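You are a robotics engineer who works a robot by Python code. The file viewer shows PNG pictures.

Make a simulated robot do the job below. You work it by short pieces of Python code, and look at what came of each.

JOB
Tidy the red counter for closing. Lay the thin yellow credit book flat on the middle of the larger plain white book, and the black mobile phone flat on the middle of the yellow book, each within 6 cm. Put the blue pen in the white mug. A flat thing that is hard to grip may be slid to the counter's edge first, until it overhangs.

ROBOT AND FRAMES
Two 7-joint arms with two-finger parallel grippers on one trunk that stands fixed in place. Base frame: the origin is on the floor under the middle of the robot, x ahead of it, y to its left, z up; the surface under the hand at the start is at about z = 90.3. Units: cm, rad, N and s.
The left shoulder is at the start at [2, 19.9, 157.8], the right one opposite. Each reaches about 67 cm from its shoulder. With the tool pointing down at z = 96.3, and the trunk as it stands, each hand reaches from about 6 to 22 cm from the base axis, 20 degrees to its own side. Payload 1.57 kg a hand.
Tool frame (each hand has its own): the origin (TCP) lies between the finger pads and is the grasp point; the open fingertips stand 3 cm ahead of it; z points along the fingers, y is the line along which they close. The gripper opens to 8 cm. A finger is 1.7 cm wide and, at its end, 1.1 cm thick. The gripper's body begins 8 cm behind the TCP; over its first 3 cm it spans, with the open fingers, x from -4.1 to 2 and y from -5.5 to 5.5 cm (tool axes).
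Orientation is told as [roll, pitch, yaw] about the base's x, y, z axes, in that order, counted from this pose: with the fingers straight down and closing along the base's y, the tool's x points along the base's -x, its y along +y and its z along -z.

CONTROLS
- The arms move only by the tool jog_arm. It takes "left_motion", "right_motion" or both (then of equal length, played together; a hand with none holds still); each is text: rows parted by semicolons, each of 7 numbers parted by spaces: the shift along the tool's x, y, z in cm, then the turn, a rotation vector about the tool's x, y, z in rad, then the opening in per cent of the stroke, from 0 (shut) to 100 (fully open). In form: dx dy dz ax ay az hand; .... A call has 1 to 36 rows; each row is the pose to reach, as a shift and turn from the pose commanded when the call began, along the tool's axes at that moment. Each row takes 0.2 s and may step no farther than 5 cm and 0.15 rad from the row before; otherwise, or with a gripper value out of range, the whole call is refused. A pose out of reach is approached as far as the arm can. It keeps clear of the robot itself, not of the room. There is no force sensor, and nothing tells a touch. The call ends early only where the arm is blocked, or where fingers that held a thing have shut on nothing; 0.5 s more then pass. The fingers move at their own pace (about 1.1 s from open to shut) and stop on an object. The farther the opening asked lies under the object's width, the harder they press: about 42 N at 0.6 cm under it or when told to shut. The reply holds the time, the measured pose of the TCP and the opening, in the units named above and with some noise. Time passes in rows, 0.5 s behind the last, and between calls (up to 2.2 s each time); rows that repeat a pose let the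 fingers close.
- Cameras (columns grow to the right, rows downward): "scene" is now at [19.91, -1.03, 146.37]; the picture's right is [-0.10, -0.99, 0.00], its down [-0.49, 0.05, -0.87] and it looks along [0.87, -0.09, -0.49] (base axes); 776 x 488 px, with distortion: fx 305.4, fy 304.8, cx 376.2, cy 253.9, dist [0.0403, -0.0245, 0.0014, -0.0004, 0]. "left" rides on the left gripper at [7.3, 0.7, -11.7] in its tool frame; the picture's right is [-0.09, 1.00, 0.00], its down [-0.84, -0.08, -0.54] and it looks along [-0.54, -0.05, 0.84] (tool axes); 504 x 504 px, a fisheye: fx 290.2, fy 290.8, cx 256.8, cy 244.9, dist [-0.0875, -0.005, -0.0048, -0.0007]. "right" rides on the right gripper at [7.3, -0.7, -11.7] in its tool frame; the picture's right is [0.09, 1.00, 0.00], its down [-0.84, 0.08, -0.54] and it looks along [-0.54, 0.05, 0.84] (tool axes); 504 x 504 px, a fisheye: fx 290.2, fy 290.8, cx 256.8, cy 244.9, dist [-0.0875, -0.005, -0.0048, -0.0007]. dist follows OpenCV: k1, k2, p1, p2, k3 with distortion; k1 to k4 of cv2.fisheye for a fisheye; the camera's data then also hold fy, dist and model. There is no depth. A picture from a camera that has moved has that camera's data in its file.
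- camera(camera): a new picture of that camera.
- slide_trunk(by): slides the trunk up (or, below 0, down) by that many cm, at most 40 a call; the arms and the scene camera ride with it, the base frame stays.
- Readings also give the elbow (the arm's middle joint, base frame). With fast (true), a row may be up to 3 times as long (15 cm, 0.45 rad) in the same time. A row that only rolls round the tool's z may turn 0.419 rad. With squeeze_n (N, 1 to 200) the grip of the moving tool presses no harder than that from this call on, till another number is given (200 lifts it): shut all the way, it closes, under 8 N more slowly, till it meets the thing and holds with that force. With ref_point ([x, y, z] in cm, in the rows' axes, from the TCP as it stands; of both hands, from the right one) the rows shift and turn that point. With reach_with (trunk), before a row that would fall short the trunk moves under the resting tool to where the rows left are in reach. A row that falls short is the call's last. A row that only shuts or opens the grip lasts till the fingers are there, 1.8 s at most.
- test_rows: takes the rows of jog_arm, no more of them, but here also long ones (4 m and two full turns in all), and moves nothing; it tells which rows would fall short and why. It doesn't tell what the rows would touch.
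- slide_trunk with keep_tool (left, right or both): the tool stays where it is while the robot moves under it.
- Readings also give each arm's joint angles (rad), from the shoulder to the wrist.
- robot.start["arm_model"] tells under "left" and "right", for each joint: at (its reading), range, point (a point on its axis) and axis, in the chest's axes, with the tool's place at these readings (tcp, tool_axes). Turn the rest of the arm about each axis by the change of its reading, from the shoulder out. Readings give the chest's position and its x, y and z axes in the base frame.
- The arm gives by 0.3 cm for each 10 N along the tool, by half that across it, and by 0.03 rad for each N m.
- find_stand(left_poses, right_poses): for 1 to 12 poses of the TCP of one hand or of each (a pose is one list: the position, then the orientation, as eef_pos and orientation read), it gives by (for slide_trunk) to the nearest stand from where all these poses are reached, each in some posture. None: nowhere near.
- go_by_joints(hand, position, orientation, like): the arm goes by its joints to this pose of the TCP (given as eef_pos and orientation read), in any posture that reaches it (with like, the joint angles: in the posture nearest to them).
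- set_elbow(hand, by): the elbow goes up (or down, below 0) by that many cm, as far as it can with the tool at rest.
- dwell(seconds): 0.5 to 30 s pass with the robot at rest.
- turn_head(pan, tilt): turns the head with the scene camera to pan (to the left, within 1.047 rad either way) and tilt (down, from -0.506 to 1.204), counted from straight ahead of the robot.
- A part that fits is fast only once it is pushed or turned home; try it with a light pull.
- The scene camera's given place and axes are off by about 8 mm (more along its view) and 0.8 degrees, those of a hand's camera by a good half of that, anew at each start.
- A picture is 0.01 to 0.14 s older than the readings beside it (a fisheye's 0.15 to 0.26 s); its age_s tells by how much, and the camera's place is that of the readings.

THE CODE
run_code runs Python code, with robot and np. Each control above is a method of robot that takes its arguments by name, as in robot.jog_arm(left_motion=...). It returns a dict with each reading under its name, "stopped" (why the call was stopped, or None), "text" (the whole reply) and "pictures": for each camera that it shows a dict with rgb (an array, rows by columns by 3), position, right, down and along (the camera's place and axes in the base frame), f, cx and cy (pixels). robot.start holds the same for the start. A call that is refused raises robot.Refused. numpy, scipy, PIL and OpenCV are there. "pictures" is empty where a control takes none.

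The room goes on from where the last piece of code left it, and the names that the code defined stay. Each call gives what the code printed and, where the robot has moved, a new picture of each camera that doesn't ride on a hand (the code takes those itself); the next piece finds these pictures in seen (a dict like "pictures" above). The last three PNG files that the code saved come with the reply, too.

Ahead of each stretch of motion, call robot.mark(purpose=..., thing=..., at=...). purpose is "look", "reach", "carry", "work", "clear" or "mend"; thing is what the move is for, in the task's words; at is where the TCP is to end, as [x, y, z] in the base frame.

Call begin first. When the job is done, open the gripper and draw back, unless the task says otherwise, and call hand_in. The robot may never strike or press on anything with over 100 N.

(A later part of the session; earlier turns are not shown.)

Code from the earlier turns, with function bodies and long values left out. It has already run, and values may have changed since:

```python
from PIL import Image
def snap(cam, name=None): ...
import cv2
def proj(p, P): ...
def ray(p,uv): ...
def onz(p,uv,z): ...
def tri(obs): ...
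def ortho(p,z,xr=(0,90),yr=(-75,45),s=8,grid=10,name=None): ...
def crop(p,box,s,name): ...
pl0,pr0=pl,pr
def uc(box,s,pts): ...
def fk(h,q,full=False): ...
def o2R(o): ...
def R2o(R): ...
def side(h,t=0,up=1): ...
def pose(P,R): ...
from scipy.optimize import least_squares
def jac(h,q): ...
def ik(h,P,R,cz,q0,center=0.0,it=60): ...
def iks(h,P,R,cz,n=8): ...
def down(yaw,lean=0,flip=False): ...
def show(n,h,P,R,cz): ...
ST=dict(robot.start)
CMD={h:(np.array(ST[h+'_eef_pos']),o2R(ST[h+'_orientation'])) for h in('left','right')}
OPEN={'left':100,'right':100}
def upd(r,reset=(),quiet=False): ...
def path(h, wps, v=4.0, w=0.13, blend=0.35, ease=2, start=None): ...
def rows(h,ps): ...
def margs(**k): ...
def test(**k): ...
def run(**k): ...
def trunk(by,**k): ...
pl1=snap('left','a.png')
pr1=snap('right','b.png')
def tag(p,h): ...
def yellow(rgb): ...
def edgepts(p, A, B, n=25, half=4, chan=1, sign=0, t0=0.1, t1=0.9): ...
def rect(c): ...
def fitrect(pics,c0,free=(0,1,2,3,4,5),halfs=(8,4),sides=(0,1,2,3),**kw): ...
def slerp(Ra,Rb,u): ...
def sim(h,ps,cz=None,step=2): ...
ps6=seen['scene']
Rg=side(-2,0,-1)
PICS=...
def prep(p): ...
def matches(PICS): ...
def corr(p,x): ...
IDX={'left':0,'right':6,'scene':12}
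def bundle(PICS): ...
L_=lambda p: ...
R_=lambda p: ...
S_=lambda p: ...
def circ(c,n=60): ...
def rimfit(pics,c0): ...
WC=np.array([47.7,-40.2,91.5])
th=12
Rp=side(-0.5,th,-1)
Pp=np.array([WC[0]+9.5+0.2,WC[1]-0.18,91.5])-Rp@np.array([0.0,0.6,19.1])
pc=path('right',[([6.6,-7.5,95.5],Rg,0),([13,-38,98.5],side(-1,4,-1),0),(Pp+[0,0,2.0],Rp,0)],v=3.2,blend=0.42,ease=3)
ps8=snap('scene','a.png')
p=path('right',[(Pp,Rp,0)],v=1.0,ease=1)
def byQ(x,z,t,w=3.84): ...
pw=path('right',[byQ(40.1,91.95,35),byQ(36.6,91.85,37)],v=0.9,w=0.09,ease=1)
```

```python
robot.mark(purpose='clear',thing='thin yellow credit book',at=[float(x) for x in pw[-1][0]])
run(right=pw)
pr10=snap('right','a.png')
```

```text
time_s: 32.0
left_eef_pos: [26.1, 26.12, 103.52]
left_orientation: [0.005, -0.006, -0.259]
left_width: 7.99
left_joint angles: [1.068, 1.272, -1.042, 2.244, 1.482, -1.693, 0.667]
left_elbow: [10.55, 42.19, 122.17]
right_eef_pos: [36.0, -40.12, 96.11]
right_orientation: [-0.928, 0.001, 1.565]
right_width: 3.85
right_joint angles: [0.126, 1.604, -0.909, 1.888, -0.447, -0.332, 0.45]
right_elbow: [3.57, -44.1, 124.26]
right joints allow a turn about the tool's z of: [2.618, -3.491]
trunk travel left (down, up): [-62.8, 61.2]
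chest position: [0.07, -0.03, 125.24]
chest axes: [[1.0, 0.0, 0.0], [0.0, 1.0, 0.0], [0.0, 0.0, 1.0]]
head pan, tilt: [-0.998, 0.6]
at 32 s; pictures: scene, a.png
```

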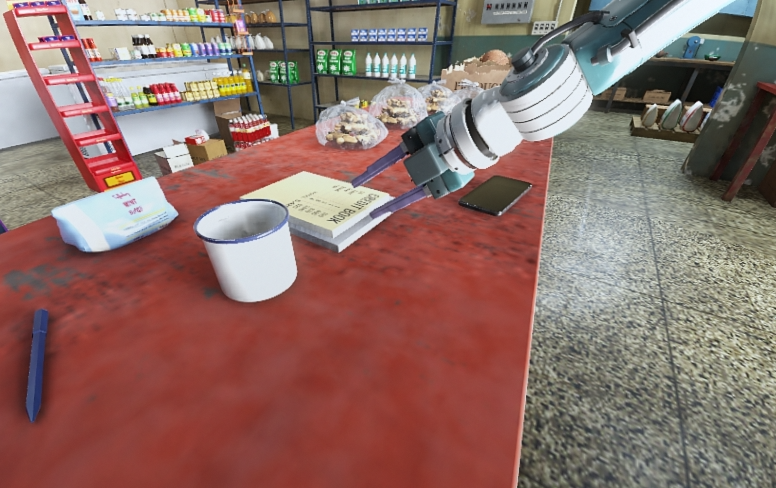

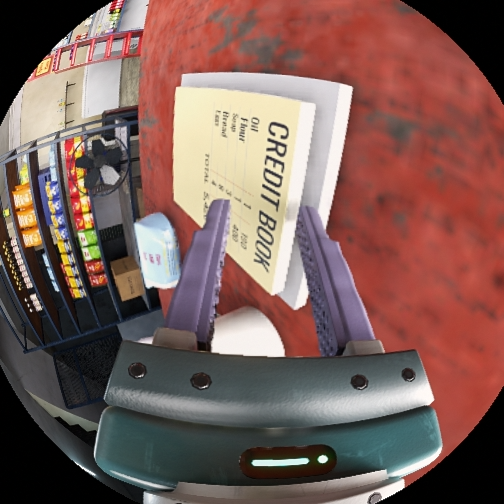

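```python
ps10=seen['scene']
yc=lambda r:r[...,1]-r[...,2]
for q in (S_(ps10),R_(pr10)): print(fitrect([q],[47.8,-40.2,-1.1,19,14,92.7],free=(0,1,2),halfs=(5,3),chan=yc))
for z in (91.0,91.2): print(fitrect([R_(pr0),R_(pr1),S_(ps6),S_(ps8)],[24.56,-59.9,-98,15.2,7.0,z],free=(0,1,2,3,4),halfs=(3,2),chan=0))
crop(ps8,(450,165,545,225),8,'a.png'); crop(pr1,(0,105,80,180),8,'b.png')
def tipP(T,R): return np.array(T,float)-3*R[:,2]
Rph=down(-98,17,True); Rpl=down(-1,17,True)
show('phone','right',tipP([24.6,-59.6,90.65],Rph),Rph,125.24)
show('place','right',tipP([47.5,-40.2,93.05],Rpl),Rpl,125.24)
Rpe=down(-17,50,True); show('pen','right',tipP([46.5,-5,91],Rpe),Rpe,125.24)
for hd in (-17,10):
    Rm=down(hd,-15,True); show('mug','right',tipP([39,-23,100],Rm),Rm,125.24)
```

```text
(array([ 47.81, -39.89,  -1.08,  19.  ,  14.  ,  92.7 ]), 0.20583618963099623)
(array([ 48.03, -40.15,  -1.08,  19.  ,  14.  ,  92.7 ]), 0.19211971254598673)
(array([ 24.58, -60.02, -97.98,  15.42,   7.03,  91.  ]), 0.2615433178517008)
(array([ 24.52, -59.84, -97.91,  15.28,   6.99,  91.2 ]), 0.22393900529641078)
phone 125.24
     0.74 [ 0.35  1.33 -0.53  1.1   1.14 -1.27 -1.7 ] [  6.51 -42.81 119.45]
     0.05 [-1.1   1.99  0.05  1.1  -1.09  0.72  1.43] [ 11.98 -41.69 127.38]
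     0.04 [-1.11  1.94  0.14  1.1   1.95 -0.77 -1.68] [ 11.28 -42.03 126.93]
place 125.24
     0.76 [ 1.26  0.85 -1.39  0.8  -1.66  1.09 -0.05] [ 19.   -36.18 120.26]
     0.49 [ 1.4   0.09  1.73  0.8   1.84  1.17 -0.97] [ 25.18 -24.68 120.88]
pen 125.24
     0.48 [ 0.72  0.08 -1.24  1.4  -0.17 -1.5  -1.67] [ 18.5  -19.22 107.73]
     0.23 [ 1.31  0.03 -2.06  1.4  -2.64  1.39  2.11] [ 24.86 -18.24 117.89]
     0.23 [ 0.37 -0.17 -0.7   1.4   2.51  1.32  1.04] [ 12.28 -14.22 104.23]
mug 125.24
     0.38 [ 1.63  0.56 -1.82  0.96 -1.24  1.63  0.67] [ 23.6  -30.48 125.95]
     0.32 [ 1.57  0.57 -1.67  0.96  1.79 -1.69 -2.46] [ 23.54 -30.63 124.93]
     0.12 [ 1.76 -0.28  2.13  0.96  1.05  1.54 -0.25] [ 25.44 -15.43 128.36]
mug 125.24
     0.35 [ 1.66  0.49 -1.87  0.96 -1.29  1.65  0.26] [ 24.26 -28.98 126.36]
     0.14 [ 1.59  0.5  -1.72  0.96  1.74 -1.72 -2.86] [ 24.2  -29.19 125.28]
     0.06 [ 1.78 -0.34  2.16  0.96  0.93  1.48 -0.63] [ 25.07 -13.89 128.54]
at 32 s; pictures: a.png, b.png
```

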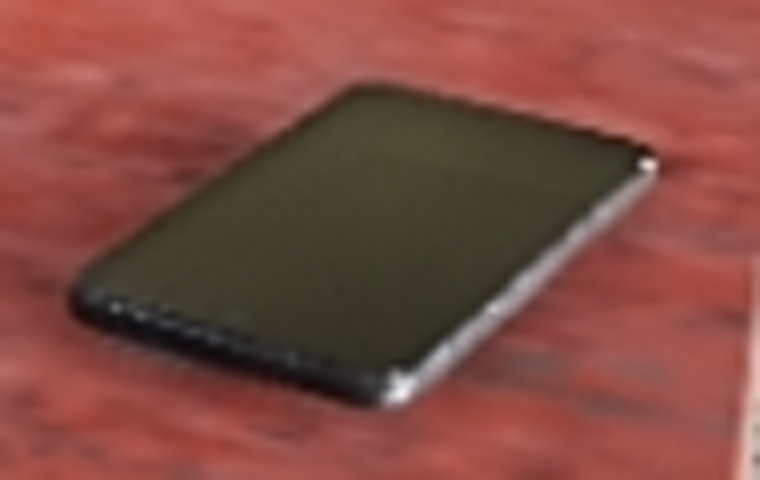

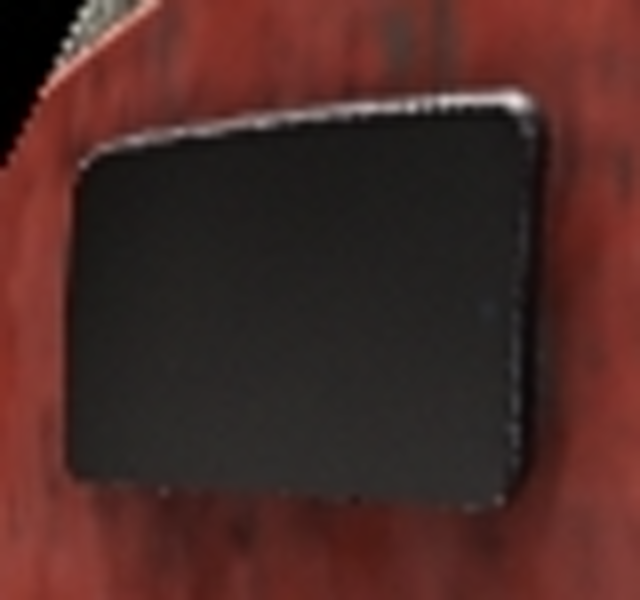

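```python
cz=125.24
Pg=tipP([24.5,-59.7,90.65],Rph); Ppre=Pg+[0,0,3.2]
Pl=tipP([47.6,-40.05,93.05],Rpl)
P0,Rc=CMD['right']
q0=np.array(ST['right_joint angles'])
q1,e,_=ik('right',P0+[-2.2,0,2.5],Rc,cz,q0)
q2,e2,_=ik('right',Ppre,Rph,cz,[0.75,1.5,-1.1,1.1,-1.7,1.16,1.4]); print(q1,e,q2,e2)
wps=[]
for u in np.linspace(0,1,6):
    P,R=fk('right',q1+(q2-q1)*u); P=P+[0,0,cz]; wps.append((P,R,48+52*min(1,u*1.5))); print(P,R[:,2],R[:,1])
wps[-1]=(Ppre,Rph,100)
pj=path('right',wps,v=3.2,w=0.11)
pd=path('right',[wps[0],wps[-1]],v=3.2,w=0.11)
print('direct'); sim('right',pd); print('joint'); sim('right',pj)
tail=[(Pg,Rph,100),(Pg+[0,0,6],Rph,100),(Pl+[0,0,3],Rpl,100),(Pl,Rpl,100)]
test(right=pd+tail); test(right=pj+tail)
```

```text
[ 0.13  1.78 -0.98  2.03 -0.61 -0.38  0.69] 0.013279689174382419 [ 0.8   1.47 -1.08  1.17 -1.83  1.25  1.48] 0.00478096770607695
[ 33.82 -40.21  98.57] [ 0.8  -0.01 -0.6 ] [-0.6   0.01 -0.8 ]
[ 35.14 -40.14  98.15] [ 0.75  0.13 -0.65] [-0.64 -0.07 -0.76]
[ 34.69 -42.38  96.7 ] [ 0.63  0.15 -0.76] [-0.74 -0.15 -0.65]
[ 32.8  -46.97  95.24] [ 0.46  0.06 -0.88] [-0.87 -0.18 -0.46]
[ 29.45 -53.    94.98] [ 0.24 -0.12 -0.96] [-0.97 -0.09 -0.23]
[ 24.62 -58.83  96.72] [-0.04 -0.29 -0.96] [-0.99  0.14 -0.  ]
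direct
0 [ 35.38 -40.21  96.8 ] wr [ 18.61 -40.07 109.44] q [ 0.12  1.66 -0.93  1.93 -0.49 -0.34  0.52] 0.0 el [  3.57 -43.91 125.36]
2 [ 33.02 -41.84  98.4 ] wr [ 17.36 -41.08 112.38] q [ 0.08  1.83 -0.93  2.01 -0.42 -0.31  0.57] 0.0 el [  3.24 -43.57 129.38]
4 [ 31.15 -45.62  98.03] wr [ 18.48 -43.47 114.64] q [-0.22  1.99 -0.71  1.92 -0.12 -0.18  0.45] 0.0 el [  5.74 -42.42 132.84]
6 [ 29.29 -49.39  97.66] wr [ 20.12 -45.93 116.23] q [-0.49  2.17 -0.61  1.79  0.03 -0.02  0.5 ] 0.0 el [  9.69 -40.46 135.1 ]
8 [ 27.42 -53.17  97.28] wr [ 22.12 -48.53 117.06] q [-0.73  2.32 -0.6   1.59  0.11  0.18  0.58] 0.0 el [ 13.77 -38.45 135.05]
10 [ 25.55 -56.94  96.91] wr [ 24.34 -51.29 117.09] q [-0.98  2.4  -0.62  1.34  0.14  0.41  0.69] 0.0 el [ 17.03 -37.17 132.65]
12 [ 24.62 -58.83  96.72] wr [ 25.48 -52.75 116.8 ] q [-1.12  2.41 -0.62  1.17  0.14  0.55  0.74] 0.0 el [ 18.04 -37.   130.64]
joint
0 [ 35.34 -40.21  96.84] wr [ 18.58 -40.06 109.48] q [ 0.12  1.66 -0.93  1.93 -0.49 -0.35  0.52] 0.0 el [  3.56 -43.91 125.42]
2 [ 34.58 -40.17  98.32] wr [ 18.32 -41.69 111.53] q [ 0.2   1.75 -0.99  1.93 -0.67 -0.2   0.71] 0.0 el [  3.   -43.83 127.5 ]
4 [ 34.77 -41.95  96.99] wr [ 20.92 -45.04 112.48] q [-0.06  1.72 -0.66  1.72 -0.77  0.14  0.76] 0.0 el [  4.2  -43.79 127.09]
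6 [ 33.26 -45.84  95.61] wr [ 22.59 -47.53 113.62] q [-0.42  1.76 -0.31  1.56 -0.96  0.35  0.97] 0.0 el [  5.79 -43.53 127.65]
8 [ 31.12 -50.    95.11] wr [ 23.65 -49.3  114.73] q [-0.61  1.86 -0.2   1.45 -1.    0.46  1.09] 0.0 el [  7.76 -42.96 128.95]
10 [ 28.69 -53.89  95.28] wr [ 24.52 -50.78 115.63] q [-0.74  1.96 -0.18  1.33 -0.98  0.55  1.2 ] 0.0 el [  9.8  -42.17 129.92]
12 [ 25.98 -57.19  96.23] wr [ 25.1  -51.98 116.55] q [-0.82  2.05 -0.23  1.24 -0.95  0.64  1.32] 0.0 el [ 11.45 -41.38 130.56]
14 [ 24.62 -58.83  96.72] wr [ 25.48 -52.75 116.8 ] q [-0.88  2.08 -0.22  1.17 -0.94  0.71  1.36] 0.0 el [ 12.26 -41.05 130.34]
test {'right': 17} right hand would fall short: row 16, 17 (row 16: joint 7 at its end (1 is at the shoulder); short by 2.0 cm and 0.105 rad; another posture of the arm reaches the last pose; with reach_with the robot looks for a place from which the rows are in reach)
test {'right': 19} right hand would fall short: row 18, 19 (row 18: the arm would meet the robot's body; short by 11.6 cm and 0.698 rad; another posture of the arm reaches the last pose; with reach_with the robot looks for a place from which the rows are in reach)
at 32 s; pictures: scene
```

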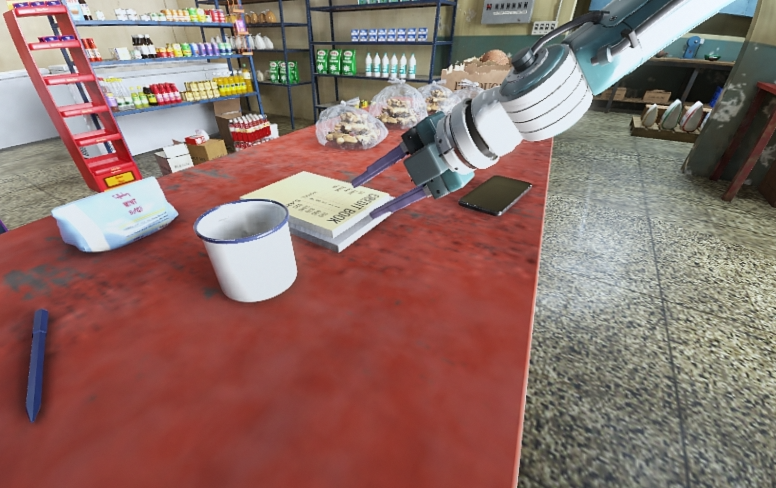

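```python
for Pw,Rw in (([31,-43,99.5],Rc),([31,-45,99.5],Rc),([31.5,-44,99.5],side(5,42,-1))):
    q1,e,_=ik('right',Pw,Rw,cz,q0); print(q1,e)
    for u in np.linspace(0,1,6):
        P,R=fk('right',q1+(q2-q1)*u); P=P+[0,0,cz]; print('   ',P,'low tip',P+R@[0,5.1,3])
```

```text
[ 0.26  1.89 -1.21  2.01 -1.05 -0.36  1.15] 0.011293840884225956
    [ 31.  -43.   99.5] low tip [ 30.32 -42.99  93.62]
    [ 31.78 -44.2   97.51] low tip [ 30.3  -44.48  91.79]
    [ 31.6  -47.1   95.87] low tip [ 29.19 -47.8   90.51]
    [ 30.41 -51.17  95.02] low tip [ 27.   -52.14  90.29]
    [ 28.08 -55.46  95.29] low tip [ 23.69 -56.29  91.41]
    [ 24.62 -58.83  96.72] low tip [ 19.45 -58.99  93.85]
[ 0.37  1.87 -1.3   1.92 -1.28 -0.3   1.36] 0.015466738350255997
    [ 31.   -44.99  99.5 ] low tip [ 30.33 -44.99  93.62]
    [ 31.44 -46.91  97.27] low tip [ 29.83 -47.33  91.6 ]
    [ 31.12 -49.91  95.77] low tip [ 28.53 -50.74  90.52]
    [ 29.9  -53.43  95.18] low tip [ 26.35 -54.43  90.56]
    [ 27.7  -56.66  95.53] low tip [ 23.25 -57.46  91.72]
    [ 24.62 -58.83  96.72] low tip [ 19.45 -58.99  93.85]
[ 0.89  1.85 -1.58  1.89 -1.07  0.05  1.01] 0.011081869390160861
    [ 31.5 -44.   99.5] low tip [ 30.32 -44.1   93.7 ]
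    [ 31.78 -45.66  98.02] low tip [ 29.81 -46.18  92.47]
    [ 31.33 -48.51  96.83] low tip [ 28.49 -49.4   91.72]
    [ 30.06 -52.09  96.19] low tip [ 26.35 -53.12  91.7 ]
    [ 27.85 -55.76  96.17] low tip [ 23.32 -56.58  92.45]
    [ 24.62 -58.83  96.72] low tip [ 19.45 -58.99  93.85]
at 32 s; pictures: none, as the robot has not moved
```

```python
robot.mark(purpose='clear',thing='thin yellow credit book',at=[31,-45,103])
p=path('right',[(P0+[-2,0,2.3],Rc,55),([31,-45,103],Rc,100)],v=2.8)
run(right=p)
Ph=Pg+[0,0,7.5]
q1=np.array(ST['right_joint angles']); q2,e2,_=ik('right',Ph,Rph,cz,[0.85,1.6,-1.1,1.1,-1.8,1.3,1.5]); print(q2,e2)
low=min((lambda P,R:(P+R@[0,5.1,3])[2]+cz)(*fk('right',q1+(q2-q1)*u)) for u in np.linspace(0,1,11)); print('lowest',low)
if low>93.5:
    robot.mark(purpose='reach',thing='black mobile phone',at=[float(x) for x in Pg])
    upd(robot.go_by_joints(hand='right',position=[float(x) for x in Ph],orientation=[float(x) for x in R2o(Rph)],like=[float(x) for x in q2]),reset=('right',))
pr11=snap('right','a.png')
```

```text
time_s: 34.2
left_eef_pos: [26.1, 26.12, 103.52]
left_orientation: [0.005, -0.006, -0.259]
left_width: 7.99
left_joint angles: [1.068, 1.272, -1.042, 2.244, 1.48, -1.691, 0.667]
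left_elbow: [10.55, 42.19, 122.17]
right_eef_pos: [31.09, -44.89, 103.0]
right_orientation: [-0.928, 0.001, 1.565]
right_width: 8.0
right_joint angles: [0.826, 1.955, -1.527, 1.995, -0.92, -0.079, 0.937]
right_elbow: [-2.79, -43.24, 129.48]
right joints allow a turn about the tool's z of: [4.538, -0.349]
trunk travel left (down, up): [-62.8, 61.2]
chest position: [0.07, -0.03, 125.27]
chest axes: [[1.0, 0.0, 0.0], [0.0, 1.0, 0.0], [0.0, 0.0, 1.0]]
head pan, tilt: [-0.998, 0.6]
[ 0.9   1.53 -1.04  1.23 -1.85  1.38  1.45] 0.0008796992269054276
lowest 94.70720402659548
time_s: 36.6
left_eef_pos: [26.1, 26.12, 103.52]
left_orientation: [0.005, -0.006, -0.259]
left_width: 7.99
left_joint angles: [1.068, 1.272, -1.042, 2.244, 1.482, -1.691, 0.667]
left_elbow: [10.55, 42.19, 122.17]
right_eef_pos: [24.68, -58.84, 100.98]
right_orientation: [-0.001, 0.294, 1.429]
right_width: 8.0
right_joint angles: [0.909, 1.525, -1.054, 1.223, -1.841, 1.382, 1.45]
right_elbow: [5.36, -43.74, 124.29]
trunk travel left (down, up): [-62.8, 61.2]
chest position: [0.07, -0.03, 125.26]
chest axes: [[1.0, 0.0, 0.0], [0.0, 1.0, 0.0], [0.0, 0.0, 1.0]]
head pan, tilt: [-0.998, 0.6]
at 37 s; pictures: scene, a.png
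```

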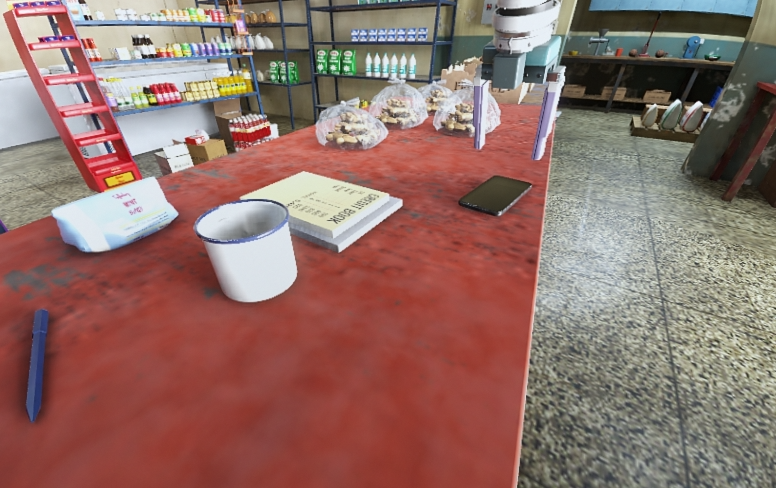

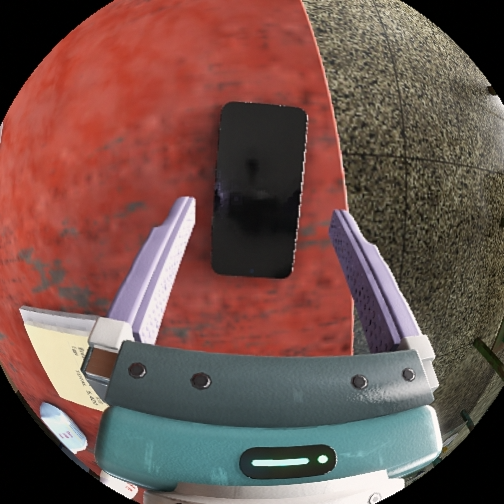

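```python
PICS+= [('right',pr11)]
CAL=bundle(PICS)
q=R_(pr11)
PH,e=fitrect([q],[24.56,-59.9,-98,15.2,7.0,90.9],free=(0,1,2,3,4),halfs=(6,3),chan=lambda r:(r[...,0]-r[...,1])/(r[...,0]+r[...,1]+30)); print(PH,e)
Pm,Rm=np.array(ST['right_eef_pos']),o2R(ST['right_orientation'])
tips=Pm+np.array([[x,y,3] for x in(-.85,.85) for y in(-4,4)])@Rm.T
box=(160,90,380,290); s=5
im=cv2.resize(pr11['rgb'][box[1]:box[3],box[0]:box[2]],None,fx=s,fy=s,interpolation=cv2.INTER_CUBIC)
for u in proj(q,np.r_[tips,rect(PH)]): cv2.circle(im,tuple(int(v) for v in (u-box[:2]+.5)*s),4,(0,255,0),1)
Image.fromarray(im).save('a.png')
pd=path('right',[(Pg,Rph,100)],v=1.8)
pc=path('right',[(Pg+[0,0,6],Rph,0),(Pl+[0,0,4],Rpl,0),(Pl,Rpl,0)],v=2.6,w=0.12,start=(Pg,Rph,0))
test(right=pd+pc)
```

```text
2524 matches
0.024242159424623006
[[-0.11 -0.21  0.79  0.07  0.16  0.57]
 [-0.44  0.08 -0.53 -0.15  0.15  0.23]
 [-0.31  0.58 -0.62 -0.58 -0.07  0.5 ]]
[[0.05 0.04 0.04 0.02 0.02 0.03]
 [0.05 0.05 0.05 0.03 0.02 0.04]
 [0.05 0.05 0.05 0.03 0.03 0.03]]
[ 24.38 -60.37 -97.91  14.95   7.28  90.9 ] 0.25562309970808106
test {'right': 27} every row is in reach
at 37 s; pictures: scene, a.png
```

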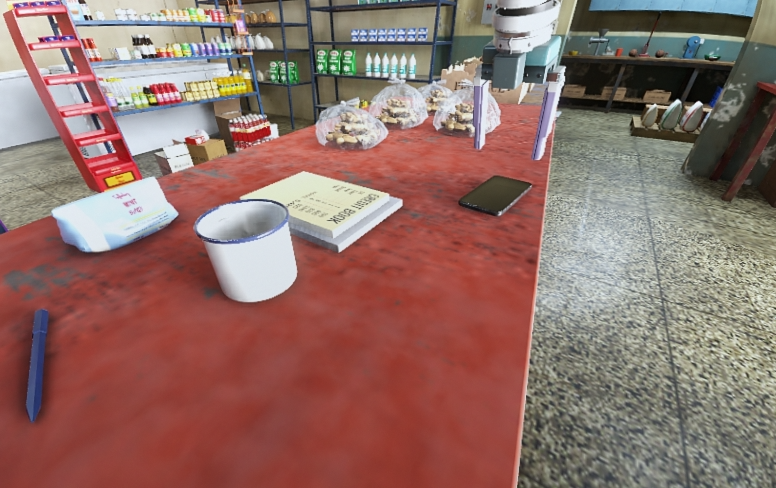

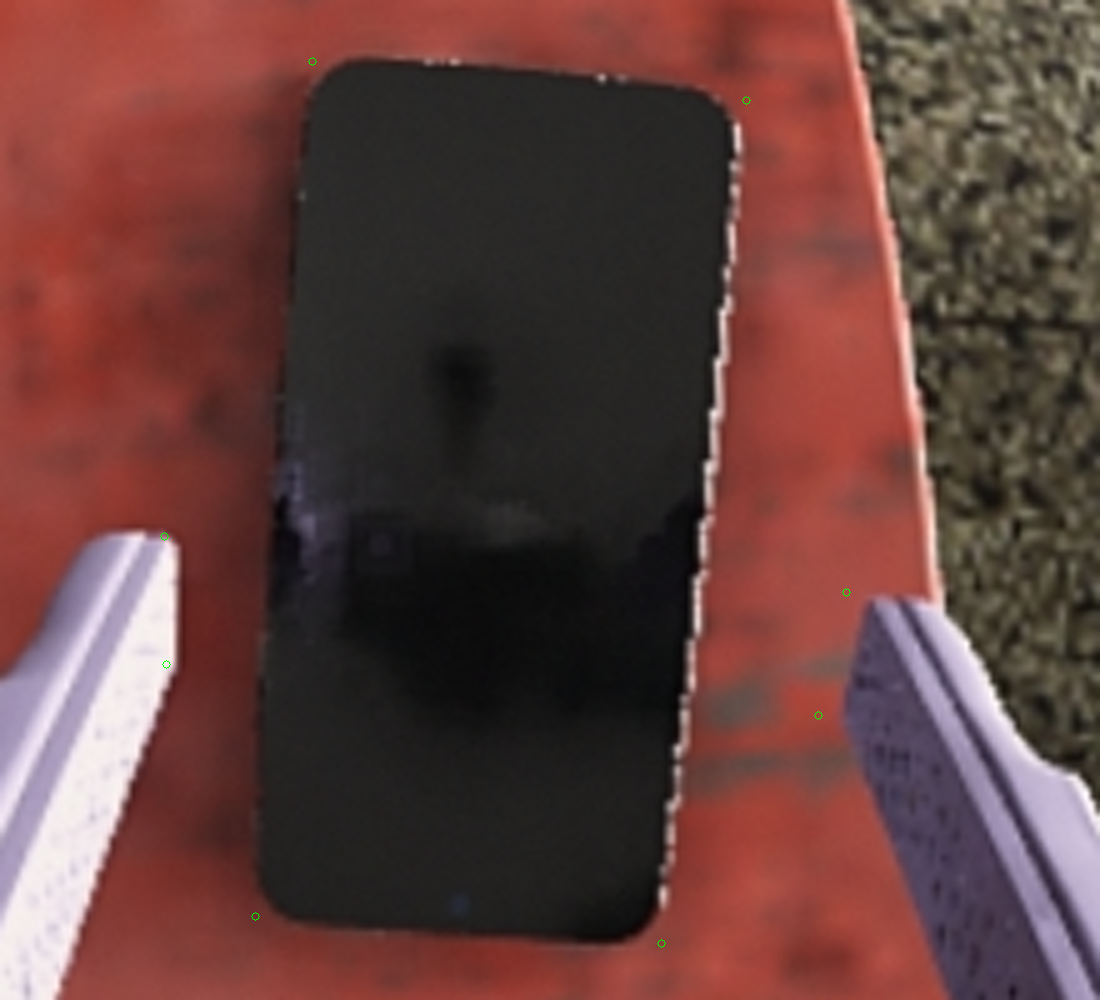

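```python
TIPUV=uc((160,90),5,[(178,607),(856,662)]); TIP3=Pm+np.array([[0,-4,3],[0,4,3]])@Rm.T
print(proj(R_(pr11),TIP3),TIPUV)
def bundle(PICS):
    M=matches(PICS); print(sum(len(m[2]) for m in M),'matches')
    sig=np.r_[[.3]*3,[.3]*3,[.3]*3,[.3]*3,[.5,.5,.8],[.5]*3]
    def res(x):
        Q=[corr(corr(p,x[IDX[n]:IDX[n]+6]),x[18+6*k:24+6*k]) for k,(n,p) in enumerate(PICS)]
        r=np.concatenate([((onz(Q[i],a,90.3)-onz(Q[j],b,90.3))[:,:2]/0.12).ravel() for i,j,a,b in M])
        t=((proj(corr(pr11,x[6:12]),TIP3)-TIPUV)/[0.3,1.0]).ravel()
        return np.r_[np.sign(r)*np.sqrt(np.log1p(r*r)),t,x[:18]/sig,x[18:]/np.tile([.06]*3+[.1]*3,len(PICS))]
    s=least_squares(res,np.zeros(18+6*len(PICS))); print(np.median(np.abs(s.fun))*.12); print(s.x[:18].reshape(3,6))
    return {n:s.x[i:i+6] for n,i in IDX.items()}
CAL=bundle(PICS)
print(proj(R_(pr11),TIP3))
redn=lambda r:(r[...,0]-r[...,1])
F=[]
for i in range(5):
    q=R_(robot.camera(camera='right')['pictures']['right']); F.append(fitrect([q],[24.5,-60.2,-98,15,7.2,90.85],free=(0,1,2,3,4),halfs=(6,3),chan=redn)[0])
print(np.array(F)); PH=np.mean(F,0); print(PH)
print(fitrect([R_(pr0),R_(pr1),S_(ps6),S_(ps8)],PH,free=(0,1,2,3,4),halfs=(3,2),chan=redn))
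```

```text
[[192.57 209.88]
 [326.07 220.52]] [[195.2 211. ]
 [330.8 222. ]]
2524 matches
0.01389927915963515
[[-0.22 -0.16  0.86  0.07  0.18  0.42]
 [-0.62  0.08 -0.4  -0.06  0.05  0.09]
 [-0.22  0.51 -0.53 -0.58 -0.14  0.34]]
[[195.62 209.9 ]
 [329.97 221.05]]
[[ 24.66 -60.42 -97.8   15.09   7.24  90.85]
 [ 24.65 -60.42 -97.8   15.09   7.24  90.85]
 [ 24.65 -60.42 -97.77  15.09   7.24  90.85]
 [ 24.66 -60.42 -97.8   15.09   7.24  90.85]
 [ 24.66 -60.42 -97.77  15.09   7.24  90.85]]
[ 24.65 -60.42 -97.79  15.09   7.24  90.85]
(array([ 24.59, -60.5 , -97.73,  15.81,   7.43,  90.85]), 0.2896286435539222)
at 37 s; pictures: none, as the robot has not moved
```

```python
Rph=down(-97.8,17,True); Pg=tipP([24.69,-60.1,90.65],Rph)
robot.mark(purpose='reach',thing='black mobile phone',at=[float(x) for x in Pg])
run(right=path('right',[(Pg+[0,0,1.2],Rph,100)],v=2.0))
pr12=snap('right','a.png')
f,e=fitrect([R_(pr12)],PH,free=(0,1,2,3,4),halfs=(6,3),chan=redn); print(f,e)
Pm,Rm=np.array(ST['right_eef_pos']),o2R(ST['right_orientation'])
print('phone in tool',Rm.T@(f[[0,1,5]]-Pm))
```

```text
time_s: 38.3
left_eef_pos: [26.09, 26.12, 103.52]
left_orientation: [0.005, -0.006, -0.259]
left_width: 7.99
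left_joint angles: [1.068, 1.272, -1.042, 2.244, 1.48, -1.691, 0.667]
left_elbow: [10.55, 42.19, 122.17]
right_eef_pos: [24.66, -59.36, 94.77]
right_orientation: [0.002, 0.298, 1.438]
right_width: 8.0
right_joint angles: [0.794, 1.421, -1.124, 1.086, -1.824, 1.185, 1.445]
right_elbow: [6.79, -43.28, 122.08]
right joints allow a turn about the tool's z of: [1.571, -4.363]
trunk travel left (down, up): [-62.8, 61.2]
chest position: [0.07, -0.03, 125.26]
chest axes: [[1.0, 0.0, -0.0001], [0.0, 1.0, 0.0], [0.0001, 0.0, 1.0]]
head pan, tilt: [-0.998, 0.6]
[ 24.65 -60.36 -97.68  15.19   7.26  90.85] 0.13753705776824943
phone in tool [-0.2  -0.13  4.04]
at 38 s; pictures: scene, a.png
```

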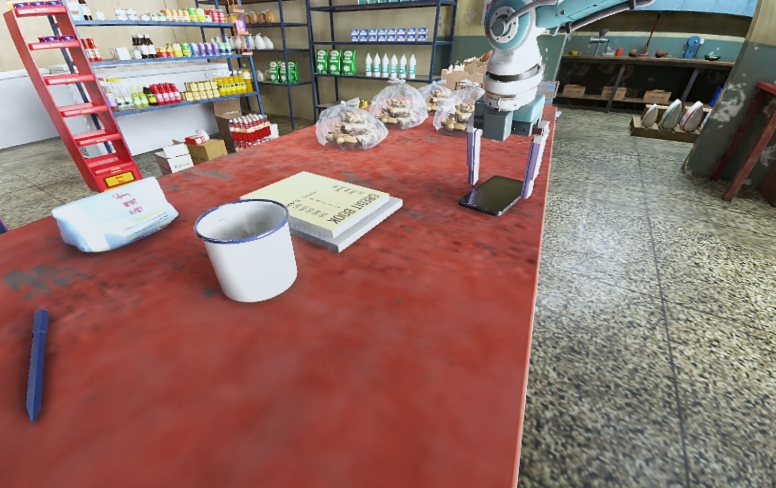

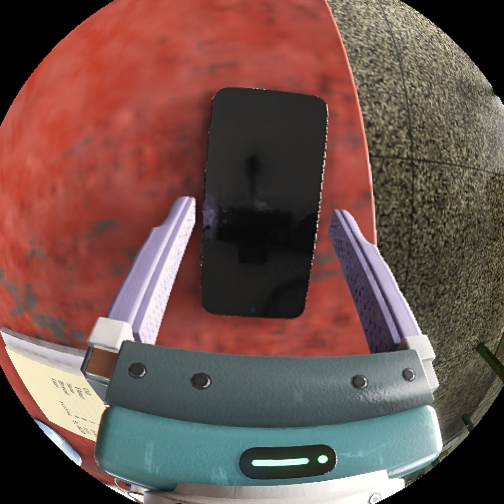

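```python
Pg=Pg+[0.08,0,-0.03]
r=run(right=path('right',[(Pg,Rph,100)],v=0.7,ease=1)+[(Pg,Rph,75)])
pr13=snap('right','a.png')
f,e=fitrect([R_(pr13)],PH,free=(0,1,2,3,4),halfs=(6,3),chan=redn); print(f,e)
```

```text
time_s: 40.0
left_eef_pos: [26.09, 26.12, 103.52]
left_orientation: [0.005, -0.006, -0.259]
left_width: 7.99
left_joint angles: [1.068, 1.272, -1.042, 2.244, 1.482, -1.691, 0.667]
left_elbow: [10.55, 42.19, 122.17]
right_eef_pos: [24.84, -59.23, 93.44]
right_orientation: [0.008, 0.297, 1.441]
right_width: 7.23
right_joint angles: [0.78, 1.379, -1.131, 1.033, -1.831, 1.157, 1.433]
right_elbow: [7.62, -43.03, 121.21]
right joints allow a turn about the tool's z of: [1.571, -4.363]
trunk travel left (down, up): [-62.8, 61.2]
chest position: [0.07, -0.03, 125.26]
chest axes: [[1.0, 0.0, 0.0], [0.0, 1.0, 0.0], [0.0, 0.0, 1.0]]
head pan, tilt: [-0.998, 0.6]
[ 24.79 -60.31 -97.8   15.2    7.24  90.85] 0.12230260629183422
at 40 s; pictures: scene, a.png
```

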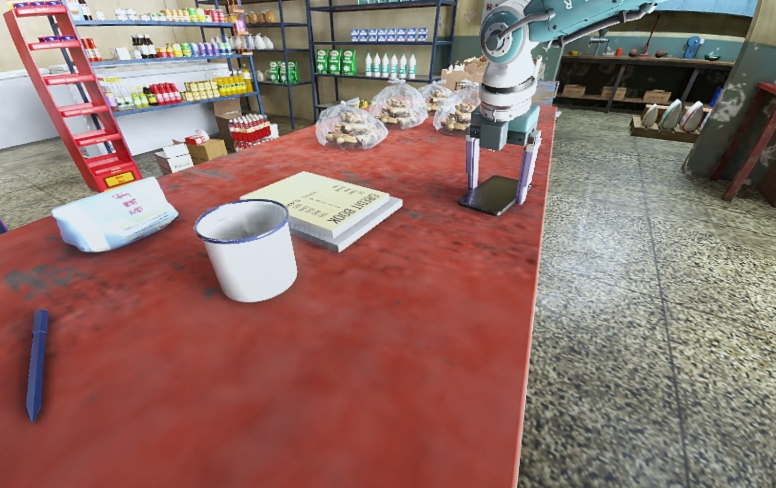

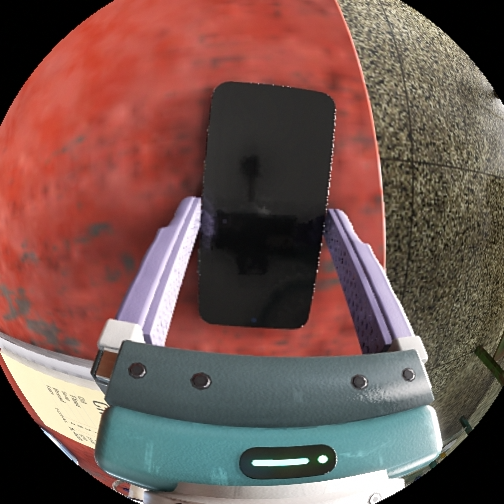

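```python
Pl=tipP([47.75,-40.15,93.03],Rpl)
robot.mark(purpose='carry',thing='black mobile phone',at=[float(x) for x in Pl])
pc=path('right',[(Pg+[0,0,5.5],Rph,75),(Pl+[0,0,3.5],Rpl,75),(Pl+[0,0,1.3],Rpl,75)],v=2.2,w=0.11,blend=0.45)
t=test(right=pc+[(Pl,Rpl,75)])
if 'every row' in t['text']:
    run(right=pc)
    pr14=snap('right','a.png')
    print(fitrect([R_(pr14)],[47.9,-40.1,-1.1,19,14,92.7],free=(0,1,2),halfs=(6,3),chan=yc))
```

```text
test {'right': 22} every row is in reach
time_s: 44.7
left_eef_pos: [26.08, 26.13, 103.52]
left_orientation: [0.005, -0.006, -0.259]
left_width: 7.99
left_joint angles: [1.068, 1.272, -1.042, 2.244, 1.48, -1.691, 0.667]
left_elbow: [10.55, 42.19, 122.17]
right_eef_pos: [46.7, -40.14, 97.24]
right_orientation: [0.005, 0.299, 3.127]
right_width: 7.23
right_joint angles: [1.141, 0.831, -1.037, 0.834, -1.909, 1.23, -0.052]
right_elbow: [18.87, -36.03, 119.31]
right joints allow a turn about the tool's z of: [3.142, -2.967]
trunk travel left (down, up): [-62.8, 61.2]
chest position: [0.06, -0.02, 125.26]
chest axes: [[1.0, 0.0, -0.0002], [0.0, 1.0, 0.0001], [0.0002, -0.0001, 1.0]]
head pan, tilt: [-0.998, 0.6]
(array([ 47.42, -40.13,  -1.01,  19.  ,  14.  ,  92.7 ]), 0.5599717893538203)
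at 45 s; pictures: scene, a.png
```

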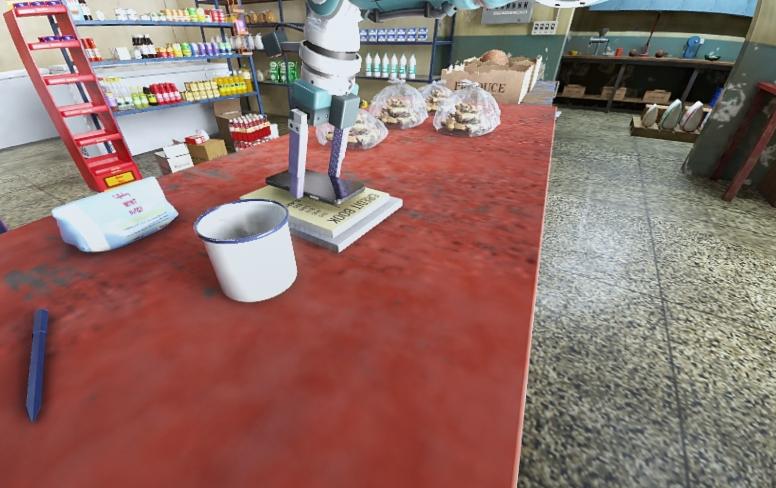

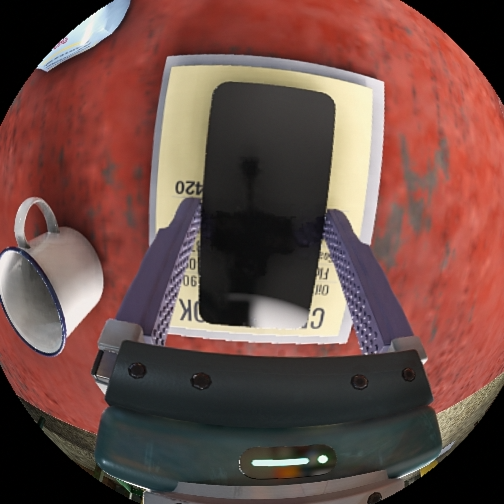

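```python
run(right=path('right',[(Pl,Rpl,75)],v=0.7,ease=1)+[(Pl,Rpl,100)])
pr15=snap('right','a.png'); ps15=robot.camera(camera='scene')['pictures']['scene']
MUG=rimfit([S_(ps15),R_(pr15),S_(ps6),R_(pr1)],[41.1,-23,98.3,4.25]); print('mug',MUG)
ims=[ortho(q,90.8,xr=(39,60),yr=(-12,0),s=30,grid=2) for q in(S_(ps15),S_(ps6),L_(pl1))]
Image.fromarray(np.hstack(ims)).save('b.png')
```

```text
time_s: 45.8
left_eef_pos: [26.1, 26.12, 103.52]
left_orientation: [0.005, -0.006, -0.259]
left_width: 7.99
left_joint angles: [1.068, 1.272, -1.042, 2.244, 1.48, -1.691, 0.667]
left_elbow: [10.55, 42.19, 122.17]
right_eef_pos: [46.8, -40.12, 95.9]
right_orientation: [0.005, 0.299, 3.126]
right_width: 8.01
right_joint angles: [1.121, 0.808, -1.04, 0.794, -1.908, 1.194, -0.07]
right_elbow: [18.73, -35.57, 118.5]
right joints allow a turn about the tool's z of: [3.142, -2.967]
trunk travel left (down, up): [-62.8, 61.2]
chest position: [0.07, -0.03, 125.26]
chest axes: [[1.0, 0.0, 0.0], [0.0, 1.0, 0.0], [0.0, 0.0, 1.0]]
head pan, tilt: [-0.998, 0.6]
mug [ 41.12 -23.24  98.19   4.28]
at 46 s; pictures: scene, a.png, b.png
```

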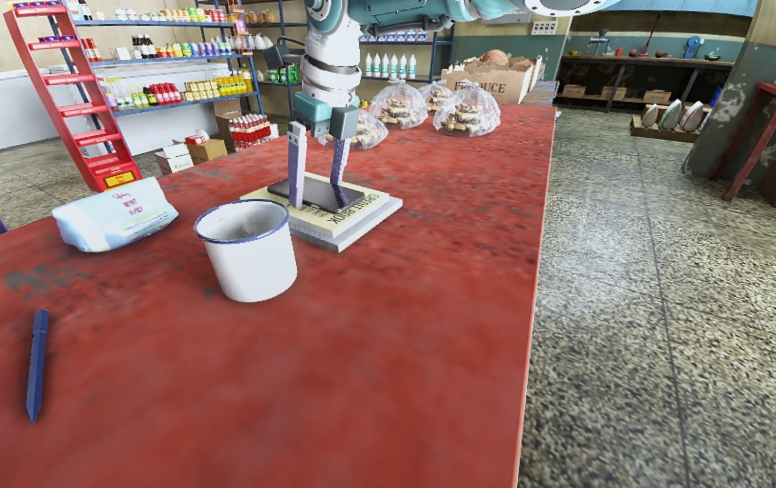

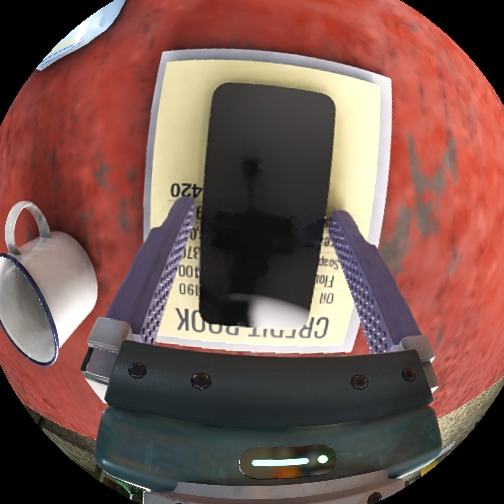

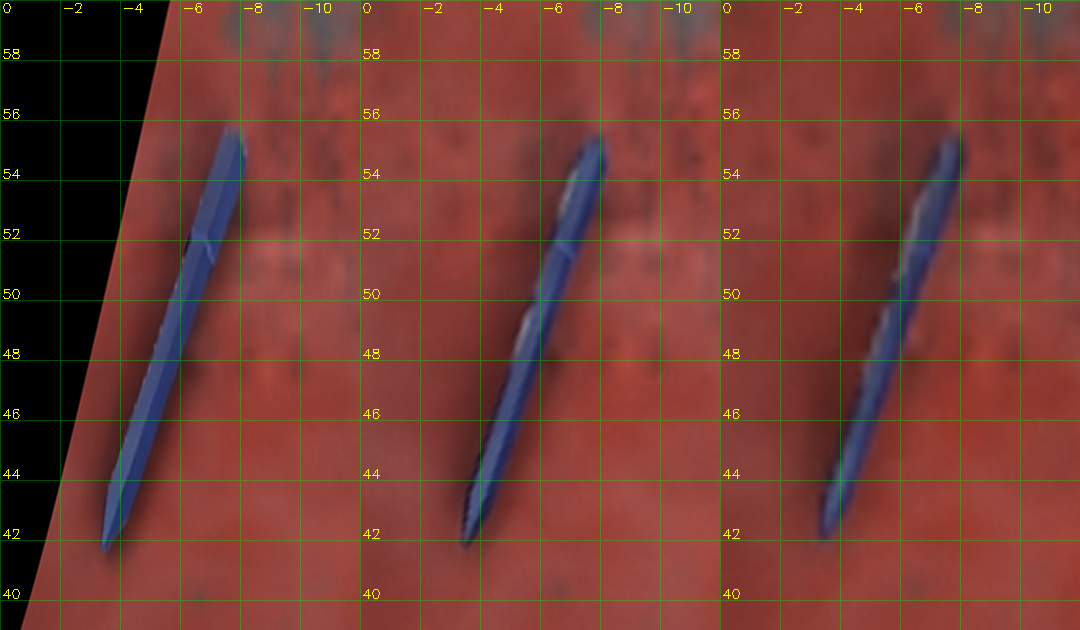

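```python
def penplan(lean,back,hd2):
    Rpe=down(-18,lean,True); G=np.array([45.7,-4.77,90.37]); Ppe=G-Rpe@np.array([-0.85,0,3])
    E=Rpe.T@(np.array([55.2,-7.85,90.8])-Ppe)   # cap end in tool frame
    reach=path('right',[(Pl+[0,0,4],Rpl,100),([45.5,-37,105],down(-3,21,True),90),([43.5,-9,105],down(-16,lean-5,True),50),(Ppe+[0,0,3.0],Rpe,45)],v=3.4,w=0.12,blend=0.5)
    Rm=down(hd2,-back,True); u=np.array([np.cos(np.radians(hd2)),np.sin(np.radians(hd2)),0])
    Eb=np.array([MUG[0],MUG[1],91.4])+1.8*u; Pm=Eb-Rm@E
    carry=path('right',[(Ppe+[0,-0.5,5],Rpe,0),(Pm+[0,0,10.5]-1.2*u,Rm,0),(Pm+[0,0,8]-1.0*u,Rm,0)],v=2.8,w=0.11,blend=0.45,start=(Ppe,Rpe,0))
    return dict(Rpe=Rpe,Ppe=Ppe,E=E,reach=reach,carry=carry,Pm=Pm,Rm=Rm,u=u)
for a in ((50,15,-10),(45,18,-10)):
    pp=penplan(*a); print(a,pp['Ppe'],pp['Pm'])
    test(right=pp['reach']+[(pp['Ppe'],pp['Rpe'],45)]+pp['carry'][1::2]+[pp['carry'][-1],(pp['Pm'],pp['Rm'],0)]); print(len(pp['reach']))
```

```text
(50, 15, -10) [44.03 -4.23 92.95] [ 39.92 -23.04 102.95]
test {'right': 28} right hand would fall short: row 25 (row 25: the arm would meet the robot's body; short by 2.1 cm and 0.105 rad; another posture of the arm reaches the last pose; with reach_with the robot looks for a place from which the rows are in reach)
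17
(45, 18, -10) [44.25 -4.3  93.09] [ 39.76 -23.01 102.69]
test {'right': 27} every row is in reach
17
at 46 s; pictures: scene
```

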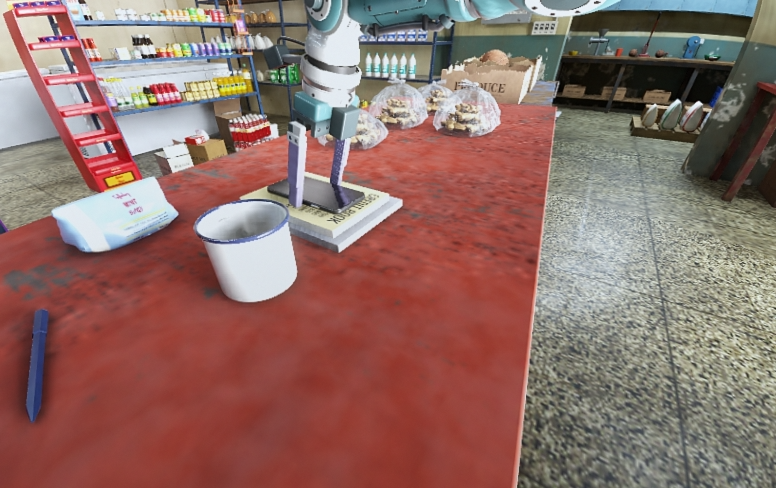

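```python
pp=penplan(45,18,-10)
def mugdist(X):
    r=np.maximum(np.hypot(X[:,0]-MUG[0],X[:,1]-MUG[1])-4.5,0); return np.hypot(r,np.maximum(X[:,2]-98.5,0)).min()
def handpts(P,R,o):
    w=o*0.04+1.3
    return P+np.array([[x,y,z] for x in(-.85,.85) for y in(-w,w) for z in(3,0,-4,-8)]+[[x,y,z] for x in(-4.1,2) for y in(-5.5,0,5.5) for z in(-8,-11)])@R.T
g=min(mugdist(handpts(*s)) for s in pp['reach']); print('gap',g)
print('carry gap',[round(mugdist((P+R@pp['E'])[None]),1) for P,R,o in pp['carry']],[round((P+R@pp['E'])[2],1) for P,R,o in pp['carry']])
if g>2:
    robot.mark(purpose='reach',thing='blue pen',at=[float(x) for x in pp['Ppe']])
    run(right=pp['reach'])
    pr16=snap('right','a.png'); ortho(R_(pr16),90.8,xr=(39,60),yr=(-12,0),s=30,grid=2,name='b.png')
```

```text
gap 3.4305583914931495
carry gap [np.float64(16.3), np.float64(16.2), np.float64(15.5), np.float64(14.0), np.float64(12.3), np.float64(10.5), np.float64(8.6), np.float64(6.7), np.float64(4.7), np.float64(2.6), np.float64(1.4), np.float64(2.2), np.float64(3.1), np.float64(1.8), np.float64(0.9)] [np.float64(91.7), np.float64(93.5), np.float64(95.5), np.float64(96.1), np.float64(96.4), np.float64(96.8), np.float64(97.2), np.float64(97.7), np.float64(98.3), np.float64(99.0), np.float64(99.8), np.float64(100.7), np.float64(101.6), np.float64(100.3), np.float64(99.4)]
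time_s: 49.7
left_eef_pos: [26.09, 26.12, 103.52]
left_orientation: [0.005, -0.006, -0.259]
left_width: 7.99
left_joint angles: [1.07, 1.272, -1.04, 2.244, 1.484, -1.695, 0.667]
left_elbow: [10.55, 42.19, 122.17]
right_eef_pos: [44.19, -4.21, 95.86]
right_orientation: [0.009, 0.789, 2.833]
right_width: 3.61
right_joint angles: [1.258, 0.112, -1.787, 1.473, -2.641, 1.506, 1.88]
right_elbow: [24.7, -20.17, 117.14]
right joints allow a turn about the tool's z of: [1.222, -5.411]
trunk travel left (down, up): [-62.8, 61.2]
chest position: [-0.04, 0.02, 125.3]
chest axes: [[1.0, 0.0, 0.0], [0.0, 1.0, 0.0], [0.0, 0.0, 1.0]]
head pan, tilt: [-0.998, 0.6]
at 50 s; pictures: scene, a.png, b.png
```

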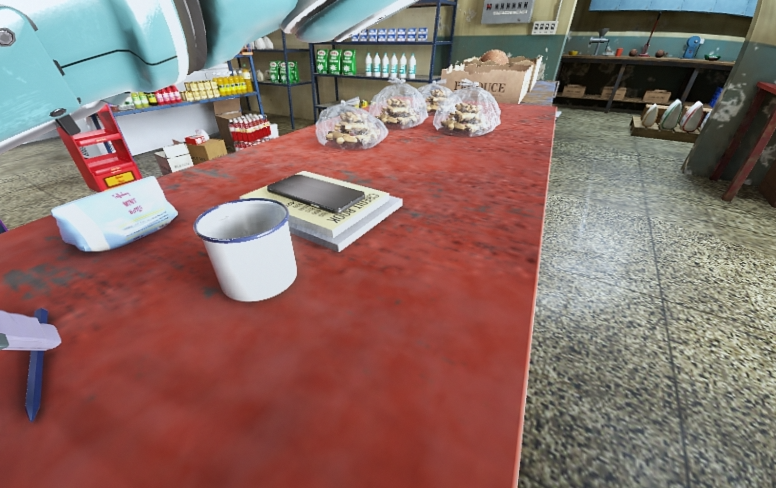

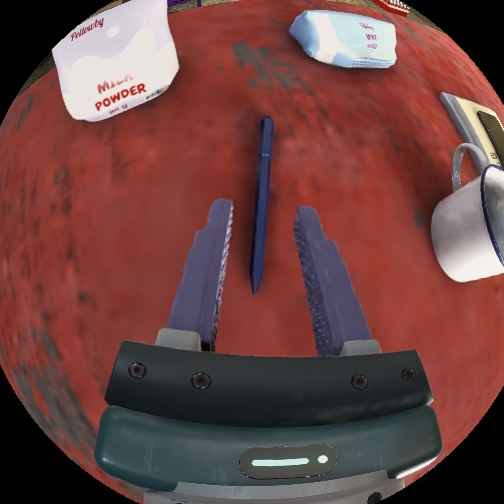

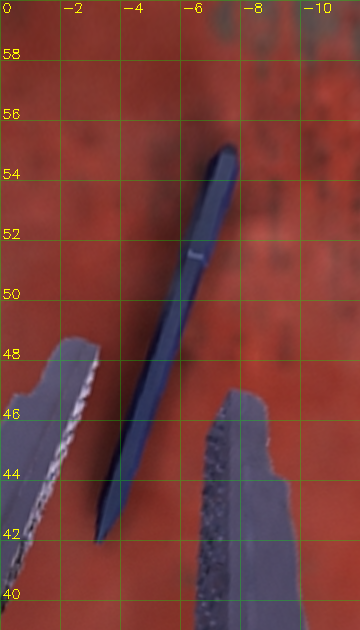

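```python
Rpe=pp['Rpe']; Ppe=pp['Ppe']+[0.03,0.1,0.03]
p=path('right',[(Ppe,Rpe,35)],v=1.2,ease=1)+[(Ppe,Rpe,0)]
r=robot.jog_arm(right_motion=rows('right',p),squeeze_n=20); CMD['right']=(Ppe,Rpe); OPEN['right']=0; upd(r)
pr17=snap('right','a.png')
Rm,Pm,u=pp['Rm'],pp['Pm'],pp['u']
carry=path('right',[(Ppe+[0.5,-1,7.5],down(-18,40,True),0),(Pm+[0,0,11.5]-1.2*u,Rm,0),(Pm+[0,0,8]-1.0*u,Rm,0)],v=2.8,w=0.11,blend=0.45)
print('carry gap',min(mugdist((P+R@pp['E'])[None]) for P,R,o in carry[:-2]))
test(right=carry+[(Pm,Rm,0)])
```

```text
time_s: 52.5
left_eef_pos: [26.1, 26.12, 103.52]
left_orientation: [0.005, -0.006, -0.259]
left_width: 7.99
left_joint angles: [1.07, 1.272, -1.042, 2.244, 1.484, -1.693, 0.667]
left_elbow: [10.55, 42.19, 122.17]
right_eef_pos: [44.14, -4.16, 93.16]
right_orientation: [0.002, 0.789, 2.831]
right_width: 0.81
right_joint angles: [1.258, 0.068, -1.913, 1.388, -2.623, 1.408, 1.97]
right_elbow: [24.59, -18.99, 117.2]
right joints allow a turn about the tool's z of: [1.222, -5.411]
trunk travel left (down, up): [-62.8, 61.2]
chest position: [-0.04, 0.02, 125.33]
chest axes: [[1.0, 0.0, 0.0], [0.0, 1.0, 0.0], [0.0, 0.0, 1.0]]
head pan, tilt: [-0.998, 0.6]
carry gap 2.7474975168470657
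test {'right': 17} right hand would fall short: row 13, 14, 15 (row 13: the arm would meet the robot's body; short by 1.0 cm and 0.052 rad; another posture of the arm reaches the last pose; with reach_with the robot looks for a place from which the rows are in reach)
at 53 s; pictures: scene, a.png
```

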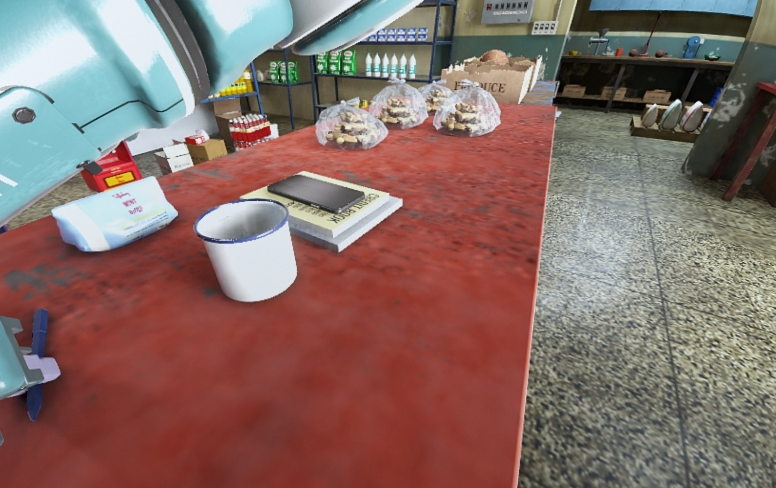

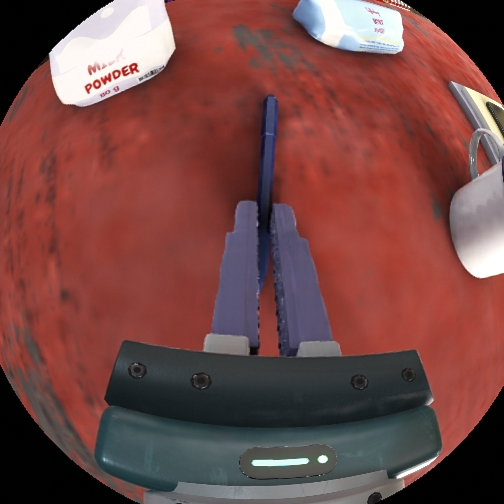

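```python
E=pp['E']
def byE(f,z,back,o=0):
    R=down(-10,-back,True); return (np.array([MUG[0],MUG[1],z])+f*u-R@E,R,o)
carry=path('right',[(Ppe+[0,-1,9],down(-18,40,True),0),byE(1.0,102.5,3),byE(1.0,99.3,8)],v=2.8,w=0.11,blend=0.45)
ins=path('right',[byE(1.9,91.4,19)],v=1.6,w=0.08,start=carry[-1])
g=min(mugdist((P+R@E)[None]) for P,R,o in carry[:-2]); print('carry gap',g)
t=test(right=carry+ins)
if 'every row' in t['text'] and g>1.8:
    robot.mark(purpose='carry',thing='blue pen',at=[float(x) for x in ins[-1][0]])
    run(right=carry); pr18=snap('right','a.png')
    print(proj(R_(pr18),carry[-1][0]+carry[-1][1]@E))
```

```text
carry gap 3.018791098402608
test {'right': 21} every row is in reach
time_s: 55.7
left_eef_pos: [26.08, 26.12, 103.5]
left_orientation: [0.005, -0.006, -0.259]
left_width: 7.99
left_joint angles: [1.063, 1.272, -1.045, 2.243, 1.477, -1.688, 0.667]
left_elbow: [10.56, 42.23, 122.35]
right_eef_pos: [36.85, -22.52, 109.83]
right_orientation: [0.003, -0.145, 2.969]
right_width: 0.81
right_joint angles: [1.613, 0.756, -1.426, 1.419, -1.456, 1.845, 0.864]
right_elbow: [21.14, -34.43, 126.83]
right joints allow a turn about the tool's z of: [2.094, -3.84]
trunk travel left (down, up): [-62.8, 61.2]
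chest position: [0.03, -0.04, 125.53]
chest axes: [[1.0, 0.0, 0.0], [0.0, 1.0, 0.0], [0.0, 0.0, 1.0]]
head pan, tilt: [-0.998, 0.6]
[271.78  92.09]
at 56 s; pictures: scene, a.png
```

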